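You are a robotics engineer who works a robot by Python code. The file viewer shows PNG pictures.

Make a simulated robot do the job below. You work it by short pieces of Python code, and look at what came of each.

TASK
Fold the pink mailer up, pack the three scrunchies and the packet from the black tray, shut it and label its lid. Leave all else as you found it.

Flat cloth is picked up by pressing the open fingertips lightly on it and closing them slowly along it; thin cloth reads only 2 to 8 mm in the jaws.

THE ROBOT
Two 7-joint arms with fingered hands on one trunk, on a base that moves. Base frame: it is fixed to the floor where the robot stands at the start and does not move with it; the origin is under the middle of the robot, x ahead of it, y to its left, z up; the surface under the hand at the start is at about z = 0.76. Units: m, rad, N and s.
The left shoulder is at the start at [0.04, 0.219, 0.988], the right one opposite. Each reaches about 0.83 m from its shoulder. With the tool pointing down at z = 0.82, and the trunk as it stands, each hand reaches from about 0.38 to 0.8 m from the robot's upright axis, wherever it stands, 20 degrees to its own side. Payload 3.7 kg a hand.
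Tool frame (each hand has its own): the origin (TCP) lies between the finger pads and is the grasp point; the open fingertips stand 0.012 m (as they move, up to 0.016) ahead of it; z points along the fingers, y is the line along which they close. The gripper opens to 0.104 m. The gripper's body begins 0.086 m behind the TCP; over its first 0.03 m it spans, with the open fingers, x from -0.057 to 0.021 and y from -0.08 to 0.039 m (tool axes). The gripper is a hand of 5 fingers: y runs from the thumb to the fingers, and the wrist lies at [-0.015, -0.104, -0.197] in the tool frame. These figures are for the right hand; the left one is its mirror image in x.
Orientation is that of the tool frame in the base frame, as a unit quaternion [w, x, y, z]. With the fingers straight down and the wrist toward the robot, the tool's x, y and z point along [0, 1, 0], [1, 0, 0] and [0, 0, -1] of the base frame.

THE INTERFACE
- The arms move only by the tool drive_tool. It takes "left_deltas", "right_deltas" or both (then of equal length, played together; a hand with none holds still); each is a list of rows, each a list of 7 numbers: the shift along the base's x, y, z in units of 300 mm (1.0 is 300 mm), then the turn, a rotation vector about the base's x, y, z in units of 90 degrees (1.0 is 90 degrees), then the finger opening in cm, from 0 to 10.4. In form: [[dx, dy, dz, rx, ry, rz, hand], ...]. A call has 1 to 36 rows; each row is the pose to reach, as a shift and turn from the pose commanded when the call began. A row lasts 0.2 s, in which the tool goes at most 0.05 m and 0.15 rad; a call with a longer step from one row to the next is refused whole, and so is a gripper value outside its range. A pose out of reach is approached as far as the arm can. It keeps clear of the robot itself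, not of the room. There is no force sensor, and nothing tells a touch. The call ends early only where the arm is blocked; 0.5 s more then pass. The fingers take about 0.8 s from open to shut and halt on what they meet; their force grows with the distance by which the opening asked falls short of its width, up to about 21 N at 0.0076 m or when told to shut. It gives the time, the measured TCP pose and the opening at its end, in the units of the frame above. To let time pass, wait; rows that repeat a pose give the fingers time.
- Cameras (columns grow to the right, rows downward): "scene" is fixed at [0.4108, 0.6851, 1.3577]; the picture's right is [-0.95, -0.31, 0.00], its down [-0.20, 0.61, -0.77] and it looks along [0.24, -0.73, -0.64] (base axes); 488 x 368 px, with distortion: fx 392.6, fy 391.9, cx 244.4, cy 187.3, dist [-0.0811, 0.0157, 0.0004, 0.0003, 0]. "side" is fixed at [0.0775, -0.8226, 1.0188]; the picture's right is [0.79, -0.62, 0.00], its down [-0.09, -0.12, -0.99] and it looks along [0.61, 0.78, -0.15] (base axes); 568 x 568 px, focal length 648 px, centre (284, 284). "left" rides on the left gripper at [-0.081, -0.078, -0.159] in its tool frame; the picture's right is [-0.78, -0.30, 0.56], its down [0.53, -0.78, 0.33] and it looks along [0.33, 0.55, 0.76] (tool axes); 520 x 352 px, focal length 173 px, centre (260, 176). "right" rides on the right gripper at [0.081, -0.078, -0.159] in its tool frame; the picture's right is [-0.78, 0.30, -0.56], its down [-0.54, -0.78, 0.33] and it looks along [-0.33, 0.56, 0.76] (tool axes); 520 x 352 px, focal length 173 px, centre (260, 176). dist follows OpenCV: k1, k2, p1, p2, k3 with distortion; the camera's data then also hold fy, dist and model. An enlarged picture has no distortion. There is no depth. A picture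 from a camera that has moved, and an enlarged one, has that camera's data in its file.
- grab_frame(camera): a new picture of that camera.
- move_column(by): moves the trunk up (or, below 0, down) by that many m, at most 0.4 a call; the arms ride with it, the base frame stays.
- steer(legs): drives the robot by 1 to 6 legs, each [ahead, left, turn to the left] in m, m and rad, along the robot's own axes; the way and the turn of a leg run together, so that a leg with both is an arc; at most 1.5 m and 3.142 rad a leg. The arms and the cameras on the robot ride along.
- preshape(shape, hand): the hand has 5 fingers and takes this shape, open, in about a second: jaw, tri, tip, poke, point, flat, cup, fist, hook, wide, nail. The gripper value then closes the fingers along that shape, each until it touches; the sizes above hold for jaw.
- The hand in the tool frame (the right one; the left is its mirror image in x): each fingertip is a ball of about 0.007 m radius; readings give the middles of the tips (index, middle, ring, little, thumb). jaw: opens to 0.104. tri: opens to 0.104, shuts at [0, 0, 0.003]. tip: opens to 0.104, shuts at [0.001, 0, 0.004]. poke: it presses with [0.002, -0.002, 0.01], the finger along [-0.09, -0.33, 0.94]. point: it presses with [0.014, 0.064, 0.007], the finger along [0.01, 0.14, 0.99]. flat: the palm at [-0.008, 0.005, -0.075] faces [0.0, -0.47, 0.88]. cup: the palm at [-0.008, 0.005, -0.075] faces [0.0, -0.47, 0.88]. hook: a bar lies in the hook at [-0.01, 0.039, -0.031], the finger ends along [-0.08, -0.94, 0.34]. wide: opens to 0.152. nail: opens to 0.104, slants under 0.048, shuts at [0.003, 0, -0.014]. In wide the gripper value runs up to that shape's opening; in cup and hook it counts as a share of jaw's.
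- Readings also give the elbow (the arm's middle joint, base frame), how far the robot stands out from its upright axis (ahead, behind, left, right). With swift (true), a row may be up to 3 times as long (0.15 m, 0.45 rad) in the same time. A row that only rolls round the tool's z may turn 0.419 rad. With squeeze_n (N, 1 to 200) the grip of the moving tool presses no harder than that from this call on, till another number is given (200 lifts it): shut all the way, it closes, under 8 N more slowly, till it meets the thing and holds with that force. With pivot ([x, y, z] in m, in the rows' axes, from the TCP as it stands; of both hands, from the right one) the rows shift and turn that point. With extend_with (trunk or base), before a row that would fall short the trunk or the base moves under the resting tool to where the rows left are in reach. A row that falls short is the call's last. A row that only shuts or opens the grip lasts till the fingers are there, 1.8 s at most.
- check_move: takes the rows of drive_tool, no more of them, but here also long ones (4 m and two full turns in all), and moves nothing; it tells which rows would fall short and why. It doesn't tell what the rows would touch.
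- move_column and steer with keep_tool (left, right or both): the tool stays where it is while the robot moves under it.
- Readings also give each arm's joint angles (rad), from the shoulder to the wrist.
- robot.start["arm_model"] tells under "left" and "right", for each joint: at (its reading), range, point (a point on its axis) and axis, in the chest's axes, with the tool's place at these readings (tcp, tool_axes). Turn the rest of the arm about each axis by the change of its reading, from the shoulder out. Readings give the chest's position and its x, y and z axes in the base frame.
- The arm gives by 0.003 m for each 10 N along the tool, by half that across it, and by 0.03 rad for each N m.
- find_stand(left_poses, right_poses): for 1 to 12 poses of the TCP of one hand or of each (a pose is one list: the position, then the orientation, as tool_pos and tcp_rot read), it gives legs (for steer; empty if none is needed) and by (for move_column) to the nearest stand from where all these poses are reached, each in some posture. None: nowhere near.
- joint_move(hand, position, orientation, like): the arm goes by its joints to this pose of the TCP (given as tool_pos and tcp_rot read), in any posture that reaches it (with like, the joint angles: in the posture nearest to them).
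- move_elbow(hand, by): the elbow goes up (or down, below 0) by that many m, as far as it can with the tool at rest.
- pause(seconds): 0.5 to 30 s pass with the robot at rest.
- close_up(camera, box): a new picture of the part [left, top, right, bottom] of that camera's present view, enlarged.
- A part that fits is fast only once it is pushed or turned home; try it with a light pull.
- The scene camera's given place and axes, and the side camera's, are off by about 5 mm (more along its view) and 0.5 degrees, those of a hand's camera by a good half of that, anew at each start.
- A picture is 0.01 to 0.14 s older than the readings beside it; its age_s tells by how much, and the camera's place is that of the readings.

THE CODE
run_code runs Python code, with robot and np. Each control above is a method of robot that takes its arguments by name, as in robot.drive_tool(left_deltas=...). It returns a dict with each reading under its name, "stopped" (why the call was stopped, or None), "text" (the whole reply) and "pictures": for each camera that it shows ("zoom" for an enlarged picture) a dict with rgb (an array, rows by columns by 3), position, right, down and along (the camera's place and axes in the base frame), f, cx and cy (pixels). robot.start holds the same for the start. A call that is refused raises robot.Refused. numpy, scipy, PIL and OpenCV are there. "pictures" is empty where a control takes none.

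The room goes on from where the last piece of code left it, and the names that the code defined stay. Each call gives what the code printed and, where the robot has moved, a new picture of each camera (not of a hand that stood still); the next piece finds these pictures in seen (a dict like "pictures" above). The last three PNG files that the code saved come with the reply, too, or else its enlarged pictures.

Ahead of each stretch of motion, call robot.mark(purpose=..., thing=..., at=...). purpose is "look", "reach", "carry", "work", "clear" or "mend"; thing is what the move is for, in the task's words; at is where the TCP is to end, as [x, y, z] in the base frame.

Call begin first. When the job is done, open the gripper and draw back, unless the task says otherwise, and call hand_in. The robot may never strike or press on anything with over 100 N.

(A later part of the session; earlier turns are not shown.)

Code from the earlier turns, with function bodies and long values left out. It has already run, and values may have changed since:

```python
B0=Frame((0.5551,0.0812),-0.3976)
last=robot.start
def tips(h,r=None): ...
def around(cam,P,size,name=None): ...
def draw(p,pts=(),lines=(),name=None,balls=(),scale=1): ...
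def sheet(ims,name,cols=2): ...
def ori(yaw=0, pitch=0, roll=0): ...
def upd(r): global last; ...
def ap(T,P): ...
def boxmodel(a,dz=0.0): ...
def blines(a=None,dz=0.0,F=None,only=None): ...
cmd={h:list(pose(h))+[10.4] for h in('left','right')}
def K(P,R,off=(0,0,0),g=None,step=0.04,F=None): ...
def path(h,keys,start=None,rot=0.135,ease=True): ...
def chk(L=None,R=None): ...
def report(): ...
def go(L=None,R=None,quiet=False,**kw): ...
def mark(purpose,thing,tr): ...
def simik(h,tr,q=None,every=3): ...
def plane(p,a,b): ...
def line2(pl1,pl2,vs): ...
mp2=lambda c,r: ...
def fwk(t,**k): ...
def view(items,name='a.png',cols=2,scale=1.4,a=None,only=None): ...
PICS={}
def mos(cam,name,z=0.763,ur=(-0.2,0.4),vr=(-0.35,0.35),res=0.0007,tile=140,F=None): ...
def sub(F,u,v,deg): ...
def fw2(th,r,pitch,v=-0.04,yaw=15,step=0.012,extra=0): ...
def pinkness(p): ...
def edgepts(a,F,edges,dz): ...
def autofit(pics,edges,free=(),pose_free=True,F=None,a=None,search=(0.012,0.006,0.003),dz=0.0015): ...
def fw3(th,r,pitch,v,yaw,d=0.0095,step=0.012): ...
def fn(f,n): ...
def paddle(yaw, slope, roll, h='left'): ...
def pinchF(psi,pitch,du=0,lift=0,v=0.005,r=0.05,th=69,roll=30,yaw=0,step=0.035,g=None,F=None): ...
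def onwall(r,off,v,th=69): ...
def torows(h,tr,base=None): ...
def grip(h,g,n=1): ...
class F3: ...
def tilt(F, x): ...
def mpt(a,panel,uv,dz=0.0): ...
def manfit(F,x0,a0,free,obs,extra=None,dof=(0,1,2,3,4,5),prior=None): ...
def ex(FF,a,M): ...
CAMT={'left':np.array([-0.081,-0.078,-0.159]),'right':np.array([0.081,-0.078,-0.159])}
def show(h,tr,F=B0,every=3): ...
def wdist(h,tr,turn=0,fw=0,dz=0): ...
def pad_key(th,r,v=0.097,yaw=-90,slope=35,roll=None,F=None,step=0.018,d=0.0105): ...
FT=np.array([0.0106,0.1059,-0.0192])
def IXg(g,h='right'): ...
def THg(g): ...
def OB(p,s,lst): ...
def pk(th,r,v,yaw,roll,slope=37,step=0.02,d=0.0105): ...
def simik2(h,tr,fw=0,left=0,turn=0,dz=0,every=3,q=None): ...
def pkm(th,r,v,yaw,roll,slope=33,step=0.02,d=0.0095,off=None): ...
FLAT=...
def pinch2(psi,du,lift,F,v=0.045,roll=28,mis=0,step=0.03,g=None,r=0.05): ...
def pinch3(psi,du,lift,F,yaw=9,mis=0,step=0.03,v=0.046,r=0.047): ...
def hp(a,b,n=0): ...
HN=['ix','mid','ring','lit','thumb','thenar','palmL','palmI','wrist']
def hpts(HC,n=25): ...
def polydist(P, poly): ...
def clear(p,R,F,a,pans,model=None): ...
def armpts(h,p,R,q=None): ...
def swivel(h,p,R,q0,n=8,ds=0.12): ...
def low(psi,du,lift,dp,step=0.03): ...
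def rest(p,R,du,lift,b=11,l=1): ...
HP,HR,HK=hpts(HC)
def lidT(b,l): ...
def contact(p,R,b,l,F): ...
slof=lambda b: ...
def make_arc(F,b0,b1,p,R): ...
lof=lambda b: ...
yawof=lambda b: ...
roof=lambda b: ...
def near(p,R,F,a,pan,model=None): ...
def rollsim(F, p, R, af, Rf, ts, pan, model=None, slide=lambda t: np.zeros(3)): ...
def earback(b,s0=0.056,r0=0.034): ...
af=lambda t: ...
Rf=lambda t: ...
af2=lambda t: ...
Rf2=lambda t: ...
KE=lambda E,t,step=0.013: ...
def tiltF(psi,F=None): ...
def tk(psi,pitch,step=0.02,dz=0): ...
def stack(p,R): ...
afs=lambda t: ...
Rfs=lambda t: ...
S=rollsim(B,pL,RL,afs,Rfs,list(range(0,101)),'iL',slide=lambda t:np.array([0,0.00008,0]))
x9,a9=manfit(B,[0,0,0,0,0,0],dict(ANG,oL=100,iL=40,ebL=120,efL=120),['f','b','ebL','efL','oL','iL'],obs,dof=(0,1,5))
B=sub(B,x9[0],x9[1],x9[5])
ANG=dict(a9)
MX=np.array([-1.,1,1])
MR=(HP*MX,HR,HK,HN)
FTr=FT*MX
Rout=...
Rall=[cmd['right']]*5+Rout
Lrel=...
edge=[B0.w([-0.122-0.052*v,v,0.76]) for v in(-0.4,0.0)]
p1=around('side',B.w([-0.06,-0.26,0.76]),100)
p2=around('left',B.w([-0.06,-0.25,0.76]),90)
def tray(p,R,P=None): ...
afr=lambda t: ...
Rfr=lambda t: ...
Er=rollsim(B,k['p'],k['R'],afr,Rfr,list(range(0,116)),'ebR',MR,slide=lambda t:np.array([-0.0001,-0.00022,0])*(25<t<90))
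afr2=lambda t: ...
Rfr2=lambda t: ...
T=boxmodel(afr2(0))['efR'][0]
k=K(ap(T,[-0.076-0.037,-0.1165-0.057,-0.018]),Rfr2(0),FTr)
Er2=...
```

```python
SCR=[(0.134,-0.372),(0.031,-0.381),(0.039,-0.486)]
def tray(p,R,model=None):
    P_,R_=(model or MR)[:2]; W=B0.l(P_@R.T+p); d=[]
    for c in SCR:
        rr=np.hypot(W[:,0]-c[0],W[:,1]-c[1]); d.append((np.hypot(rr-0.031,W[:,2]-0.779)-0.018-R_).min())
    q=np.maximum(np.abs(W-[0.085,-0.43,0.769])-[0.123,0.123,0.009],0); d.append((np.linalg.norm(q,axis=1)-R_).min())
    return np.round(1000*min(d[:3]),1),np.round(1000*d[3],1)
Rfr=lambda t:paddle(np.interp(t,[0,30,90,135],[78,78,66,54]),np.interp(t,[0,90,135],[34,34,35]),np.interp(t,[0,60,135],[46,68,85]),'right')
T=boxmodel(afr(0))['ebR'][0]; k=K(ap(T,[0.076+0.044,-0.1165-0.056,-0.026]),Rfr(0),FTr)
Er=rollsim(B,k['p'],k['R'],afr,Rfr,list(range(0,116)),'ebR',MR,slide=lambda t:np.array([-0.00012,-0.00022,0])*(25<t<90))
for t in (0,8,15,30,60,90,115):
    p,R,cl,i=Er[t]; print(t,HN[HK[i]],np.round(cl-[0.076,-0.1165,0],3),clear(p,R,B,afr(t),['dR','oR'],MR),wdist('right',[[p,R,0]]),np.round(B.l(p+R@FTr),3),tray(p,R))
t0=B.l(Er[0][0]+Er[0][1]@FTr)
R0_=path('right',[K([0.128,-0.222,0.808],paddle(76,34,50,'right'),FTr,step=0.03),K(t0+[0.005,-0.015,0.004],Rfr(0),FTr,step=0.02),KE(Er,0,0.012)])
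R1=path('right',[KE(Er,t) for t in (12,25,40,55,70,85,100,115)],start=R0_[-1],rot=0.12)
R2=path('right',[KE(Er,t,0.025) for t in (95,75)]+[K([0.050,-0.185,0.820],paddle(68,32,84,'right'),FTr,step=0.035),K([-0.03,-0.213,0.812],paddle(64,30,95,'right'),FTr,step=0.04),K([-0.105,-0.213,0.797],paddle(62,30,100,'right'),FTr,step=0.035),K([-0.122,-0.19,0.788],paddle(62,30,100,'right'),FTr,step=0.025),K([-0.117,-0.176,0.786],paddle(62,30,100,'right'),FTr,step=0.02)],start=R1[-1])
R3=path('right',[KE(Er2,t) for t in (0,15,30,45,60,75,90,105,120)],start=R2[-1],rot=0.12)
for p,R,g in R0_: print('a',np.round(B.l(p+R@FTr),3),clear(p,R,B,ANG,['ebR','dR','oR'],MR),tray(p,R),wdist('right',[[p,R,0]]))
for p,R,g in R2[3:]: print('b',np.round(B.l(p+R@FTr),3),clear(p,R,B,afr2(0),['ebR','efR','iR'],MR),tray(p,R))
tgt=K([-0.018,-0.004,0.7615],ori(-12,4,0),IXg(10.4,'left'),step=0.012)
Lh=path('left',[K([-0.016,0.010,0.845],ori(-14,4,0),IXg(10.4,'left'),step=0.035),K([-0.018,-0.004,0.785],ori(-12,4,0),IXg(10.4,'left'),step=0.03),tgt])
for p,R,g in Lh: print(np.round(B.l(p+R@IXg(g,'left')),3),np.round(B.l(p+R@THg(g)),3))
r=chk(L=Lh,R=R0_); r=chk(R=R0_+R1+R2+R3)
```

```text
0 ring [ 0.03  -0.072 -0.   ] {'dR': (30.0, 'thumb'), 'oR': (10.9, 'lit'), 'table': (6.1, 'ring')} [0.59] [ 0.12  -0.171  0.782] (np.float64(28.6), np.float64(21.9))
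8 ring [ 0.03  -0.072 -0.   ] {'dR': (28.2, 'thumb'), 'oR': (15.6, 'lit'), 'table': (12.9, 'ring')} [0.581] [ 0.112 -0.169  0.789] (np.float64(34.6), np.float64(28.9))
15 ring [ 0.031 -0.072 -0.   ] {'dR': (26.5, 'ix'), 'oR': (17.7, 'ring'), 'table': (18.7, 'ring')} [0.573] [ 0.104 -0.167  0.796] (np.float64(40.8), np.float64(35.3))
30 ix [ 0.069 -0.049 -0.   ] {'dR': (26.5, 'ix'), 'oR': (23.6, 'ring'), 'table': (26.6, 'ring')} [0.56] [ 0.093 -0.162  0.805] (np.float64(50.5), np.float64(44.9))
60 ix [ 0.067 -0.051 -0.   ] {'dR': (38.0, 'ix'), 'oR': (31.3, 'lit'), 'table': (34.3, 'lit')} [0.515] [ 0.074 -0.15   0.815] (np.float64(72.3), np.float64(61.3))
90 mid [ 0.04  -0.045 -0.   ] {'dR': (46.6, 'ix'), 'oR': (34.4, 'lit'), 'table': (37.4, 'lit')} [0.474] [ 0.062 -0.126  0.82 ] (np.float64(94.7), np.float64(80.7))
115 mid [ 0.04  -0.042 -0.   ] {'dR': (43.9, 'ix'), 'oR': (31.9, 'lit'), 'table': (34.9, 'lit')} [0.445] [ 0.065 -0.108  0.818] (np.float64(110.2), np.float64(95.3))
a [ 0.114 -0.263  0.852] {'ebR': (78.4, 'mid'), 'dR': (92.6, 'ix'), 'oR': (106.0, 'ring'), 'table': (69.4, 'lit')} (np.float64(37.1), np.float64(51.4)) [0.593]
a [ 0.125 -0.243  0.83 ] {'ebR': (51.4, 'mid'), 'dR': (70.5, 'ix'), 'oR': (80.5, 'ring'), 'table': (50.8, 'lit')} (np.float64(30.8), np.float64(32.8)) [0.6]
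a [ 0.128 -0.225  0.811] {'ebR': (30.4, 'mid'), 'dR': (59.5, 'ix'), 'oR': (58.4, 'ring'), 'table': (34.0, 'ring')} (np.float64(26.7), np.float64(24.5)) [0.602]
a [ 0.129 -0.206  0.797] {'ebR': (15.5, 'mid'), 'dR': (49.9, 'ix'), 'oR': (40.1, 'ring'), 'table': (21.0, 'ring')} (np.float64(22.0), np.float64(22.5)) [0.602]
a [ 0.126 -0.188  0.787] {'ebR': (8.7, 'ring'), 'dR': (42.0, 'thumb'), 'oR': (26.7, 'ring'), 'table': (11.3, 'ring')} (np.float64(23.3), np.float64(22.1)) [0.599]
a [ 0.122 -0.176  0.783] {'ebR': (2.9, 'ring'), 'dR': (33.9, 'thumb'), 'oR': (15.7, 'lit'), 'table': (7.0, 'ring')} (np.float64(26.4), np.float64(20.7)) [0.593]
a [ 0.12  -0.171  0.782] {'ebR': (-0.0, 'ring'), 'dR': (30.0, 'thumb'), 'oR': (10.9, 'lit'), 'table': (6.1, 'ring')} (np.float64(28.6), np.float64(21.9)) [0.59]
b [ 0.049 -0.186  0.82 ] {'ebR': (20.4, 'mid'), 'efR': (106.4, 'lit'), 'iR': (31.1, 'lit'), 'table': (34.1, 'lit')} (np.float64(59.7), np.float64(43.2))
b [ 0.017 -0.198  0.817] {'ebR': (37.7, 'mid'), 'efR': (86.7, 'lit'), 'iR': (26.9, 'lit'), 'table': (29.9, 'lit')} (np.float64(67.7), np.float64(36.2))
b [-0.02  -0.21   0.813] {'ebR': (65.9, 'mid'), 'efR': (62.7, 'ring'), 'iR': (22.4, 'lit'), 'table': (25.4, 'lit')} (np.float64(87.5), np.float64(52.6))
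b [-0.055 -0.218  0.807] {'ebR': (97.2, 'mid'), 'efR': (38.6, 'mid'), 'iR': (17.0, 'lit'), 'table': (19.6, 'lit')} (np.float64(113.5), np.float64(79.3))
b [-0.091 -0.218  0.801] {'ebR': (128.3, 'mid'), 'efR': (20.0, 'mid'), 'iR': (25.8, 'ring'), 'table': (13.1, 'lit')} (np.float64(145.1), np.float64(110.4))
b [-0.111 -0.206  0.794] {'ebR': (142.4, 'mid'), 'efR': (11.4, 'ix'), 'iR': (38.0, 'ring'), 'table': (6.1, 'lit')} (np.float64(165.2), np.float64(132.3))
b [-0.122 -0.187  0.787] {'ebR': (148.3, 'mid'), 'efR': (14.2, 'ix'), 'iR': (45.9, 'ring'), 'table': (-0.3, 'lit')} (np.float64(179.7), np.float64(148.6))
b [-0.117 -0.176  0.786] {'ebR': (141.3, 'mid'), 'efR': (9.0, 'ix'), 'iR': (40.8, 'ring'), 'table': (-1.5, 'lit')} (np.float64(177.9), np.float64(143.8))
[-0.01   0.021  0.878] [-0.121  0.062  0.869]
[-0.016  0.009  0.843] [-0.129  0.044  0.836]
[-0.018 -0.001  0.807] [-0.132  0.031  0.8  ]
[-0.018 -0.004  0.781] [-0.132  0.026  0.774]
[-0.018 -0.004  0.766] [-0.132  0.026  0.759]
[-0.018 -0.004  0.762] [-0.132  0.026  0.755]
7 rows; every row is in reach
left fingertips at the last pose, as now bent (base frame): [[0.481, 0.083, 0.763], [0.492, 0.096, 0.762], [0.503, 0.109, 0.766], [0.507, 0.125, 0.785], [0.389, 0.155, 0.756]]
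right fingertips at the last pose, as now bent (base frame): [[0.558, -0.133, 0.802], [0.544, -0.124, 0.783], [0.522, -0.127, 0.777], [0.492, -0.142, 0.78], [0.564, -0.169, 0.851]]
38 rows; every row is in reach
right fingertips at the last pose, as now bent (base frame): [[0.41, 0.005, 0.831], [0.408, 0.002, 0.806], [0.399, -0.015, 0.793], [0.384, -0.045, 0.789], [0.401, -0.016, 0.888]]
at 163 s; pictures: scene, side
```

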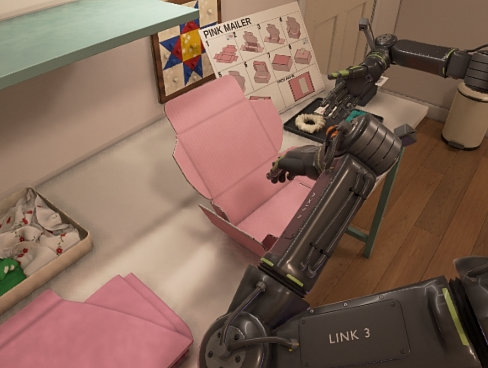

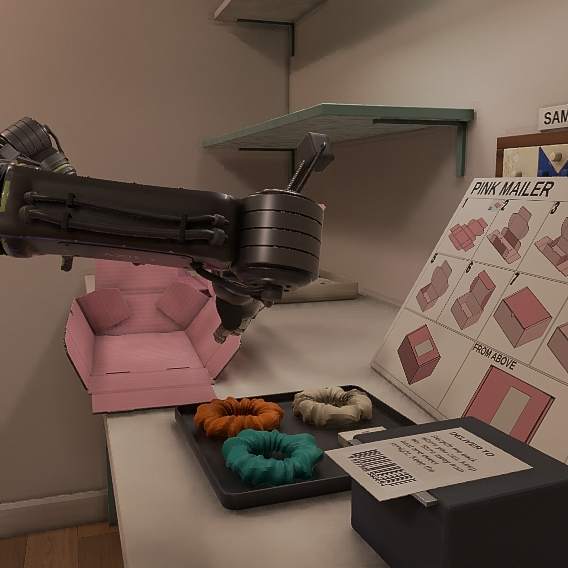

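```python
mark('reach','pink mailer (hold its floor; back right ear)',R0_)
ok=go(L=Lh,R=[cmd['right']]+R0_[:-1],quiet=True)
print('left tips',np.round(B.l(tips('left')),3))
if ok and tips('left')[0,2]<0.774:
    mark('work','pink mailer (fold its right ears in)',R3)
    go(R=R0_[-1:]+R1+R2+R3)
    view([('scene',[0.0,-0.05,0.82],220),('left',[0.0,-0.12,0.79],300),('side',[0.04,-0.05,0.82],260),('right',[0.0,-0.12,0.79],300)],a=dict(afr2(118),b=52))
```

```text
>> left joints allow a turn about the tool's z of: [4.363, -0.524]
  >> right joints allow a turn about the tool's z of: [0.349, -1.047]
left tips [[-0.021 -0.006  0.771]
 [-0.015  0.011  0.771]
 [-0.01   0.028  0.774]
 [-0.013  0.044  0.793]
 [-0.133  0.027  0.761]]
  >> right joints allow a turn about the tool's z of: [2.443, -1.396]
left tcp [-0.0723  0.0134  0.7684] err mm [ 2.1 -0.7  7.5] rot [-0.003 -0.026 -0.007] w 0.0965 q [ 0.67  0.44 -1.25  2.21  0.12 -1.63  1.14] elb [-0.23  0.33  0.87]
right tcp [-0.1174 -0.1745  0.8597] err mm [ 2.8 -1.4 -0.3] rot [-0.002  0.    -0.005] w 0.0959 q [ 0.87  0.95 -1.07  1.57  2.26 -1.5   0.19] elb [-0.25 -0.47  0.98]
at 175 s; pictures: scene, right, left, side, a.png
```

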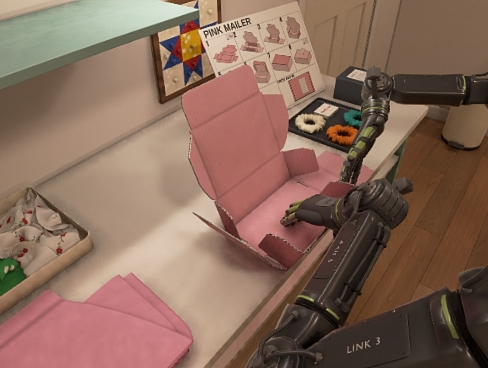

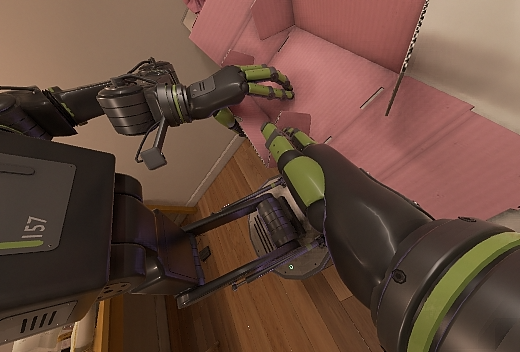

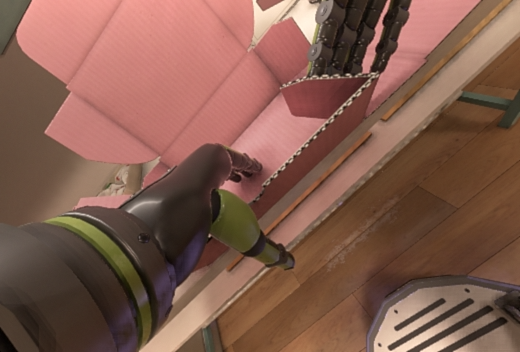

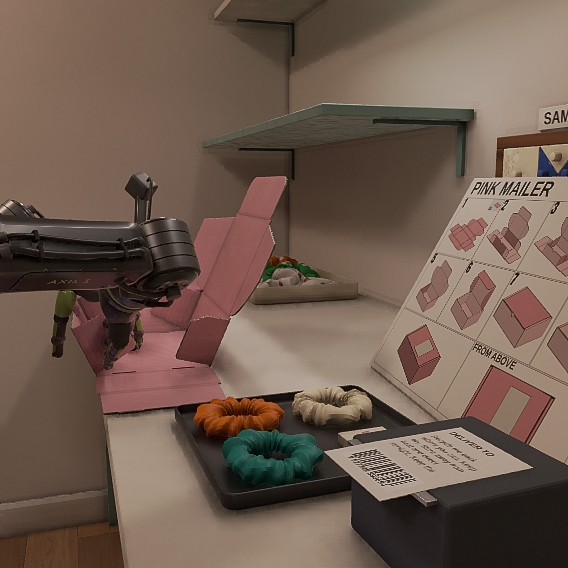

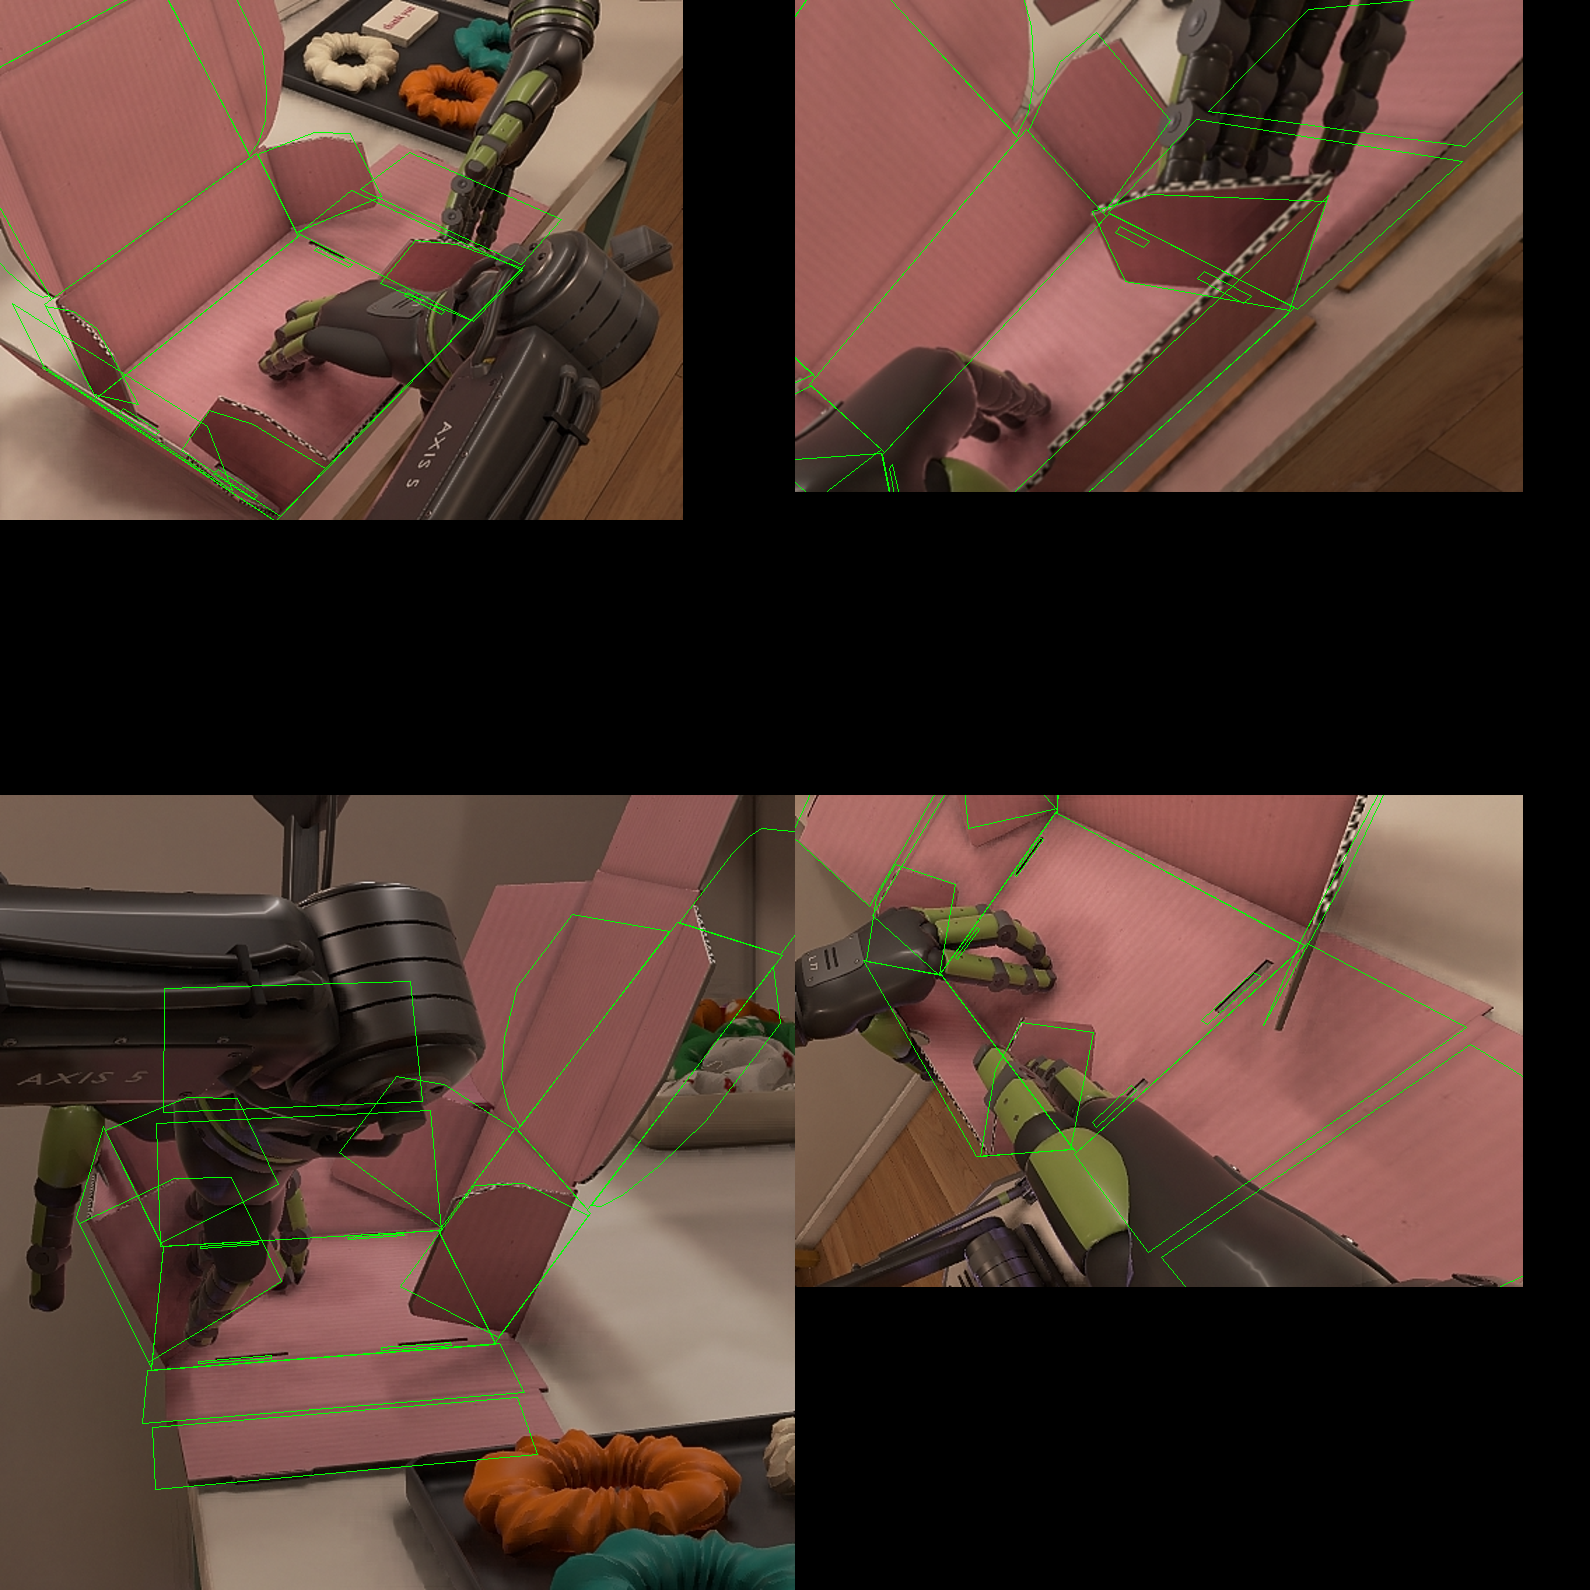

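```python
obs=OB(PICS[2],1.4,[((189,686),'iR',(-0.0707,-0.2735)),((546,595),'oR',(0.0776,-0.195)),((432,547),'floor',(0.040,-0.1133)),((247,561),'floor',(-0.040,-0.1133)),((413,517),'ebR',(0.079,-0.1887)),((456,402),'ebR',(0.1332,-0.1887)),((498,90),'dL',(0.269,0.1735)),((713,168),'dR',(0.269,-0.1735))])+\
OB(PICS[3],1.4,[((697,214),'oR',(0.0776,-0.195)),((448,190),'floor',(0.040,-0.1133)),((485,235),'ebR',(0.079,-0.1887)),((232,62),'floor',(0.040,0.1133))])+\
OB(PICS[1],1.4,[((535,175),'f',(-0.151,-0.1165)),((298,213),'efR',(-0.1332,-0.1887)),((332,282),'efR',(-0.079,-0.1887)),((322,40),'ebR',(0.1332,-0.1887))])+\
OB(PICS[0],1.4,[((424,146),'iR',(0.0707,-0.2735)),((362,142),'ebR',(0.1332,-0.1887)),((220,397),'efL',(-0.1332,0.1887)),((191,441),'efL',(-0.079,0.1887))])
x10,a10=manfit(B,[0.002,0,0,0,0,2],dict(ANG,b=64,f=70,ebR=60,efR=118,oR=0),['f','b','l','ebR','efR','efL','oR'],obs,dof=(0,1,5))
B=sub(B,x10[0],x10[1],x10[5]); print('in B0',B0.l(B.w([0,0,0])),np.degrees(B.th-B0.th)); ANG=dict(a10)
for v in(-0.19,-0.205,-0.25,-0.27):
    q=B0.l(B.w([-0.0776 if v>-0.196 else -0.072,v,0])); print(v,'overhang',round(-0.122-0.052*q[1]-q[0],4))
p1=around('side',B.w([-0.04,-0.26,0.76]),95); p2=around('left',B.w([-0.075,-0.23,0.76]),90); p3=around('right',tips('left')[0],50); p4=around('left',tips('left')[4],50)
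sheet([draw(p,lines=blines(ANG,only=['iR','oR'])+[edge],scale=1.3) for p in (p1,p2)]+[draw(p,scale=1.3) for p in (p3,p4)],'a.png',2)
```

```text
x [ 0.0034 -0.0035  0.      0.      0.      0.9463] {'f': 67.5, 'b': 62.8, 'l': 3.7, 'ebR': 54.8, 'efR': 121.9, 'efL': 81.3, 'oR': 1.7} res mm [ -4.3  -0.7  -2.2  -0.9  -1.8   2.4   0.5   2.4  -4.   -0.    1.1   0.9   0.3   3.6  -2.1   3.5   0.3   2.1  -0.2   4.8  -0.8   4.7   3.5   0.4
  -0.2   0.4  -0.9  -0.3  -2.3  -0.6  -0.4  -3.1 -17.6  -1.9   0.3  -1.7  -0.8   0.4  -1.4  -1.9]
in B0 [-0.0453 -0.0259  0.    ] 0.8328427295418162
-0.19 overhang 0.0094
-0.205 overhang 0.0044
-0.25 overhang 0.0061
-0.27 overhang 0.0068
at 176 s; pictures: a.png
```

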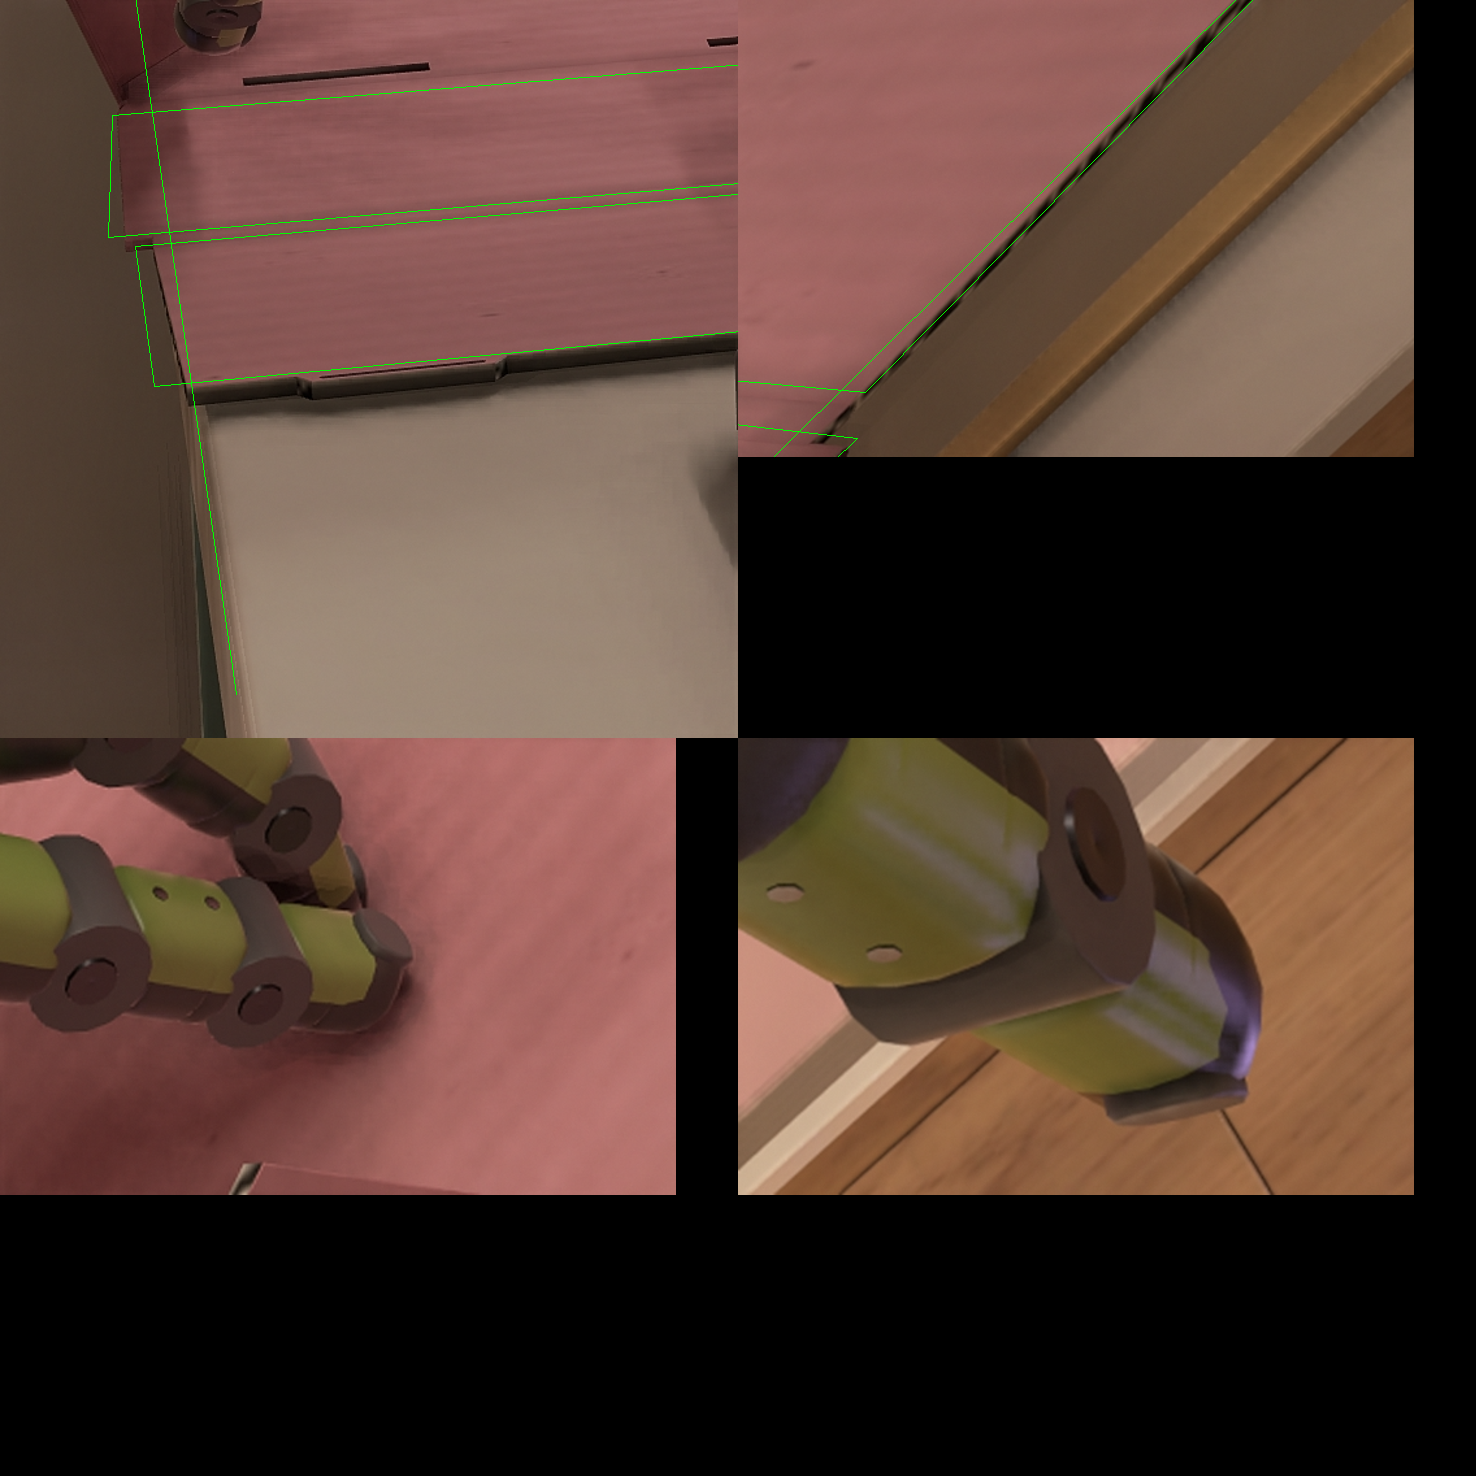

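```python
obs2=[o for o in obs if not(o[2]=='iR' and o[0] is PICS[0])]+OB(p1,1.3,[((190,394),'iR',(-0.0707,-0.2735)),((125,246),'oR',(-0.0776,-0.195)),((336,78),'floor',(-0.040,-0.1133))])*2
x10,a10=manfit(B,[0,0,0,0,0,1],dict(ANG),['f','b','l','ebR','efR','efL','oR'],obs2,dof=(0,1,5))
B=sub(B,x10[0],x10[1],x10[5]); print('in B0',B0.l(B.w([0,0,0])),np.degrees(B.th-B0.th)); ANG=dict(a10)
def overhang(F):
    o=[]
    for v in(-0.19,-0.205,-0.25,-0.27):
        q=B0.l(F.w([-0.0776 if v>-0.196 else -0.072,v,0])); o.append(round(-0.122-0.052*q[1]-q[0],4))
    return o
print(overhang(B),overhang(sub(B,0,0,-3.8)),np.round(B0.l(sub(B,0,0,-3.8).w(boxmodel({})['iR'][1])),3))
PD=lambda yaw,sl=15: paddle(yaw,sl,180,'right')
Ra=path('right',[KE(Er2,t,0.025) for t in (100,78)]+[K([-0.055,-0.19,0.815],paddle(76,27,110,'right'),FTr,step=0.04),K([-0.035,-0.232,0.80],paddle(50,19,160,'right'),FTr,step=0.04),K([-0.030,-0.240,0.779],PD(32),FTr,step=0.02),K([-0.030,-0.240,0.7655],PD(30),FTr,step=0.008)],rot=0.146)
Rdg=path('right',[K([-0.049,-0.239,0.7655],PD(28),FTr,step=0.007)],start=Ra[-1])
Rb_=path('right',[K([-0.056,-0.240,0.779],PD(27),FTr,step=0.014),K([-0.092,-0.242,0.777],PD(25),FTr,step=0.025),K([-0.108,-0.243,0.760],PD(24),FTr,step=0.02),K([-0.100,-0.243,0.746],PD(24),FTr,step=0.02)],start=Rdg[-1])
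for p,R,g in Ra[2:]: print(np.round(B.l(p+R@FTr),3),clear(p,R,B,dict(ANG,efR=62),['efR','iR','f'],MR),tray(p,R))
print(wdist('right',Ra+Rdg+Rb_).min()); simik2('right',Ra+Rdg+Rb_,every=4); r=chk(R=Ra+Rdg+Rb_)
```

```text
x [-0.0002  0.0016  0.      0.      0.      0.8471] {'f': 67.5, 'b': 64.5, 'l': 0.5, 'ebR': 54.3, 'efR': 121.1, 'efL': 82.2, 'oR': 1.0} res mm [-0.2  0.8 -0.  -1.  -0.6  1.6  2.   2.  -2.4  1.1  1.1  1.5 -1.5  2.8 -0.   3.4  0.1 -1.1 -0.6  2.4 -0.3  3.3  1.2  1.5 -1.7  0.1 -1.9 -0.7 -3.6
 -0.9 -1.3 -0.5 -1.  -0.2  0.7  1.3 -0.1 -0.8 -1.   0.4  0.3 -0.7  1.4  1.2 -1.   0.4  0.3 -0.7  1.4  1.2]
in B0 [-0.0455 -0.0243  0.    ] 1.6799051931161433
[np.float64(0.0067), np.float64(0.0015), np.float64(0.0025), np.float64(0.003)] [np.float64(0.0191), np.float64(0.0148), np.float64(0.0188), np.float64(0.0206)] [[-0.126 -0.223  0.762]
 [-0.126 -0.295  0.762]
 [ 0.015 -0.3    0.762]
 [ 0.021 -0.228  0.762]
 [-0.126 -0.223  0.762]]
[-0.059 -0.171  0.813] {'efR': (17.7, 'ix'), 'iR': (20.1, 'lit'), 'f': (55.1, 'mid'), 'table': (24.8, 'lit')} (np.float64(103.7), np.float64(70.4))
[-0.054 -0.192  0.815] {'efR': (36.2, 'ix'), 'iR': (21.5, 'lit'), 'f': (76.1, 'ix'), 'table': (26.5, 'lit')} (np.float64(90.1), np.float64(56.3))
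[-0.046 -0.204  0.814] {'efR': (44.5, 'ix'), 'iR': (22.4, 'lit'), 'f': (87.3, 'ix'), 'table': (27.6, 'lit')} (np.float64(86.0), np.float64(45.4))
[-0.04  -0.214  0.811] {'efR': (52.6, 'ix'), 'iR': (22.6, 'lit'), 'f': (95.9, 'ix'), 'table': (28.1, 'lit')} (np.float64(78.7), np.float64(34.9))
[-0.036 -0.222  0.809] {'efR': (59.5, 'ix'), 'iR': (22.5, 'lit'), 'f': (102.0, 'ix'), 'table': (28.0, 'lit')} (np.float64(71.8), np.float64(28.0))
[-0.034 -0.228  0.805] {'efR': (64.7, 'ix'), 'iR': (23.3, 'lit'), 'f': (105.5, 'ix'), 'table': (27.8, 'lit')} (np.float64(66.3), np.float64(24.7))
[-0.034 -0.231  0.802] {'efR': (68.0, 'ix'), 'iR': (23.6, 'ring'), 'f': (106.3, 'ix'), 'table': (27.7, 'lit')} (np.float64(63.6), np.float64(24.1))
[-0.035 -0.233  0.798] {'efR': (69.9, 'ix'), 'iR': (21.7, 'ring'), 'f': (105.2, 'ix'), 'table': (26.9, 'ring')} (np.float64(63.5), np.float64(25.2))
[-0.032 -0.236  0.79 ] {'efR': (71.5, 'ix'), 'iR': (15.6, 'ring'), 'f': (105.2, 'thumb'), 'table': (20.9, 'ring')} (np.float64(61.9), np.float64(24.3))
[-0.03  -0.238  0.783] {'efR': (72.5, 'ix'), 'iR': (9.6, 'mid'), 'f': (100.9, 'thumb'), 'table': (14.6, 'mid')} (np.float64(62.1), np.float64(25.1))
[-0.03  -0.24   0.776] {'efR': (74.0, 'ix'), 'iR': (3.4, 'mid'), 'f': (98.2, 'thumb'), 'table': (8.4, 'mid')} (np.float64(63.9), np.float64(24.2))
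[-0.03  -0.24   0.769] {'efR': (74.7, 'ix'), 'iR': (-4.2, 'mid'), 'f': (97.2, 'thumb'), 'table': (0.8, 'mid')} (np.float64(64.7), np.float64(24.4))
[-0.03  -0.24   0.766] {'efR': (75.1, 'ix'), 'iR': (-7.5, 'mid'), 'f': (96.5, 'thumb'), 'table': (-2.5, 'mid')} (np.float64(65.7), np.float64(24.9))
0.263
0 [ 0.83  1.02 -1.04  1.63  2.27 -1.43  0.2 ] err 0.000 0.00 elb [-0.32 -0.51  0.98] wr [-0.06 -0.37  0.95] d 0.448
4 [ 0.65  1.26 -0.89  1.67  2.24 -1.32 -0.3 ] err 0.000 0.00 elb [-0.38 -0.54  1.02] wr [-0.11 -0.46  0.96] d 0.439
8 [ 0.39  1.49 -0.86  1.92  2.21 -0.71 -0.72] err 0.000 0.00 elb [-0.43 -0.56  1.07] wr [-0.18 -0.46  0.95] d 0.383
12 [ 0.16  1.55 -0.95  2.19  0.   -0.21  1.15] err 0.000 0.00 elb [-0.44 -0.56  1.08] wr [-0.27 -0.4   0.9 ] d 0.315
16 [ 0.06  1.54 -0.93  2.23 -0.29 -0.3   1.44] err 0.000 0.00 elb [-0.45 -0.56  1.07] wr [-0.29 -0.39  0.89] d 0.305
20 [-0.02  1.67 -1.08  2.39 -0.76 -0.5   1.88] err 0.000 0.00 elb [-0.45 -0.56  1.11] wr [-0.35 -0.38  0.9 ] d 0.263
22 [-0.03  1.58 -1.11  2.31 -0.81 -0.52  1.88] err 0.000 0.00 elb [-0.45 -0.56  1.08] wr [-0.36 -0.38  0.87] d 0.283
23 rows; every row is in reach
right fingertips at the last pose, as now bent (base frame): [[0.311, -0.094, 0.749], [0.324, -0.116, 0.747], [0.315, -0.137, 0.748], [0.291, -0.16, 0.753], [0.266, -0.066, 0.761]]
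at 176 s; pictures: scene, left, side
```

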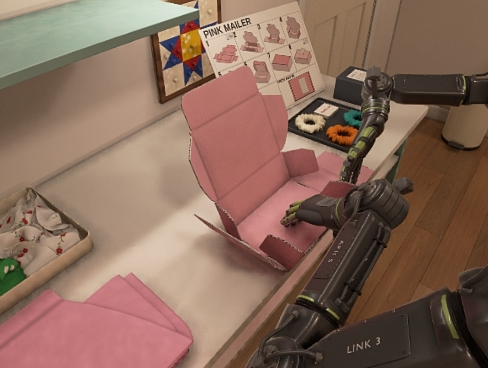

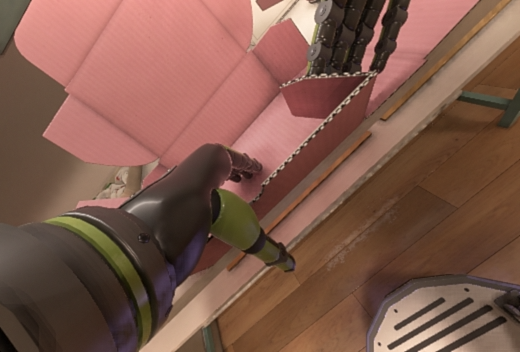

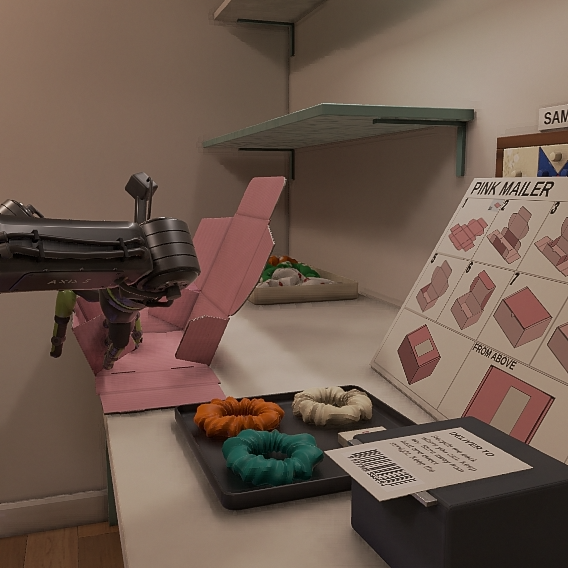

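```python
PR=lambda y,s,r: paddle(y,s,r,'right')
R4=path('right',[KE(Er2,t,0.025) for t in (100,78)]+[K([-0.055,-0.19,0.815],PR(78,32,75),FTr,step=0.04),K([-0.050,-0.25,0.812],PR(79,34,35),FTr,step=0.04),K([-0.042,-0.296,0.803],PR(82,35,-10),FTr,step=0.04)],rot=0.145)
Ru=path('right',[K([-0.040,-0.274,0.791],PR(84,35,-14),FTr,step=0.02),K([-0.037,-0.248,0.783],PR(86,34,-15),FTr,step=0.018)],start=R4[-1])
for p,R,g in R4[2::2]: print(np.round(B.l(p+R@FTr),3),clear(p,R,B,dict(ANG,efR=62),['efR','iR'],MR),tray(p,R),np.round(B0.l(p+R@CAMT['right']),3))
for p,R,g in Ru: print(np.round(B.l(p+R@FTr),3),clear(p,R,tiltF(27),ANG,['iR'],MR),tray(p,R),np.round(B0.l(p+R@CAMT['right']),3))
Lg=path('left',[K([-0.080,0.012,0.783],ori(-13,10,0),g=7.5,step=0.012),K([-0.088,0.010,0.791],ori(-14,19,0),g=2.0,step=0.012)]); Lg+=[[Lg[-1][0],Lg[-1][1],0.0]]*2
for p,R,g in Lg: print(np.round(B.l(p+R@IXg(g,'left')),3),np.round(B.l(p+R@THg(g)),3),round(g,1))
Lall=[cmd['left']]*5+Lg
simik2('right',R4+Ru,every=4); r=chk(L=Lall,R=R4)
if 'every row is in reach' in r['text'] and min(min(tray(p,R)) for p,R,g in R4)>5:
    mark('reach','pink mailer (front wall, to tilt it)',Lg); go(L=Lall,R=R4,squeeze_n=16)
    print(np.round(B.l(tips('left')),3))
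    view([('scene',[0.0,-0.05,0.82],220),('left',[0.0,-0.12,0.79],330),('side',[0.04,-0.05,0.82],260),('right',[0.0,-0.2,0.79],300)],a=dict(ANG,efR=60))
```

```text
[-0.058 -0.164  0.81 ] {'efR': (9.1, 'ix'), 'iR': (19.2, 'lit'), 'table': (23.7, 'lit')} (np.float64(105.2), np.float64(73.7)) [-0.08  -0.345  1.003]
[-0.054 -0.205  0.815] {'efR': (46.2, 'ix'), 'iR': (29.0, 'lit'), 'table': (32.8, 'lit')} (np.float64(96.2), np.float64(75.2)) [-0.053 -0.396  0.997]
[-0.052 -0.23   0.816] {'efR': (72.3, 'mid'), 'iR': (33.3, 'ring'), 'table': (38.4, 'ring')} (np.float64(95.7), np.float64(69.7)) [-0.034 -0.431  0.981]
[-0.05  -0.249  0.812] {'efR': (91.4, 'mid'), 'iR': (33.4, 'ring'), 'table': (38.8, 'ring')} (np.float64(85.4), np.float64(58.1)) [-0.022 -0.464  0.959]
[-0.049 -0.269  0.807] {'efR': (110.8, 'mid'), 'iR': (32.3, 'ring'), 'table': (37.7, 'ring')} (np.float64(63.8), np.float64(41.9)) [-0.017 -0.497  0.932]
[-0.046 -0.285  0.804] {'efR': (126.7, 'mid'), 'iR': (32.1, 'mid'), 'table': (36.0, 'mid')} (np.float64(43.7), np.float64(33.0)) [-0.017 -0.526  0.908]
[-0.042 -0.296  0.803] {'efR': (137.0, 'mid'), 'iR': (35.5, 'mid'), 'table': (35.0, 'mid')} (np.float64(31.7), np.float64(26.5)) [-0.019 -0.546  0.891]
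[-0.04  -0.28   0.794] {'iR': (17.3, 'ix'), 'table': (25.8, 'mid')} (np.float64(23.3), np.float64(18.0)) [-0.016 -0.531  0.878]
[-0.038 -0.264  0.787] {'iR': (12.2, 'ix'), 'table': (19.4, 'mid')} (np.float64(21.2), np.float64(12.8)) [-0.011 -0.515  0.869]
[-0.037 -0.248  0.783] {'iR': (10.4, 'ix'), 'table': (15.0, 'mid')} (np.float64(25.3), np.float64(14.9)) [-0.005 -0.499  0.861]
[-0.026 -0.003  0.771] [-0.131  0.029  0.761] 9.6
[-0.035 -0.004  0.784] [-0.125  0.023  0.771] 8.1
[-0.048 -0.003  0.791] [-0.117  0.019  0.776] 5.9
[-0.064 -0.001  0.794] [-0.108  0.016  0.781] 3.4
[-0.073  0.     0.793] [-0.103  0.014  0.783] 2.0
[-0.082  0.002  0.79 ] [-0.094  0.012  0.787] 0.0
[-0.082  0.002  0.79 ] [-0.094  0.012  0.787] 0.0
0 [ 0.83  1.02 -1.04  1.63  2.27 -1.43  0.2 ] err 0.000 0.00 elb [-0.32 -0.51  0.98] wr [-0.06 -0.37  0.95] d 0.448
4 [ 0.71  1.19 -0.95  1.52  2.51 -1.48  0.39] err 0.000 0.00 elb [-0.36 -0.53  1.  ] wr [-0.08 -0.48  0.94] d 0.470
8 [ 0.62  1.23 -0.9   1.41  2.69 -1.49  0.78] err 0.000 0.00 elb [-0.38 -0.54  1.01] wr [-0.1  -0.53  0.92] d 0.492
12 [ 0.51  1.26 -0.8   1.34  2.79 -1.42  1.23] err 0.000 0.00 elb [-0.39 -0.54  1.01] wr [-0.12 -0.56  0.91] d 0.504
16 [ 0.43  1.18 -0.69  1.35  2.71 -1.32  1.53] err 0.000 0.00 elb [-0.39 -0.53  0.98] wr [-0.11 -0.54  0.89] d 0.501
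17 [ 0.42  1.13 -0.67  1.36  2.67 -1.31  1.56] err 0.000 0.00 elb [-0.39 -0.53  0.97] wr [-0.1  -0.53  0.89] d 0.500
15 rows; every row is in reach
left fingertips at the last pose, as now bent (base frame): [[0.466, 0.08, 0.808], [0.476, 0.094, 0.807], [0.487, 0.107, 0.812], [0.487, 0.125, 0.828], [0.378, 0.15, 0.771]]
right fingertips at the last pose, as now bent (base frame): [[0.371, -0.206, 0.806], [0.357, -0.185, 0.801], [0.337, -0.18, 0.81], [0.31, -0.185, 0.83], [0.377, -0.256, 0.827]]
  >> left joints allow a turn about the tool's z of: [5.411, -1.047]
  >> right joints allow a turn about the tool's z of: [0.698, -3.316]
left tcp [-0.0898  0.0093  0.7924] err mm [-1.8 -0.7  1.4] rot [ 0.004  0.004 -0.006] w 0.0457 q [ 0.64  0.46 -1.38  2.33 -0.2  -1.64  1.21] elb [-0.23  0.35  0.86]
right tcp [-0.0243 -0.3323  0.9026] err mm [ 0.5 -0.9 -1.1] rot [ 0.003  0.006 -0.003] w 0.0959 q [ 0.6   1.29 -0.94  1.32  2.88 -1.35  1.38] elb [-0.37 -0.51  1.02]
[[-0.084  0.001  0.79 ]
 [-0.078  0.018  0.791]
 [-0.075  0.035  0.794]
 [-0.074  0.05   0.807]
 [-0.143  0.024  0.771]]
at 180 s; pictures: scene, right, left, side, a.png
```

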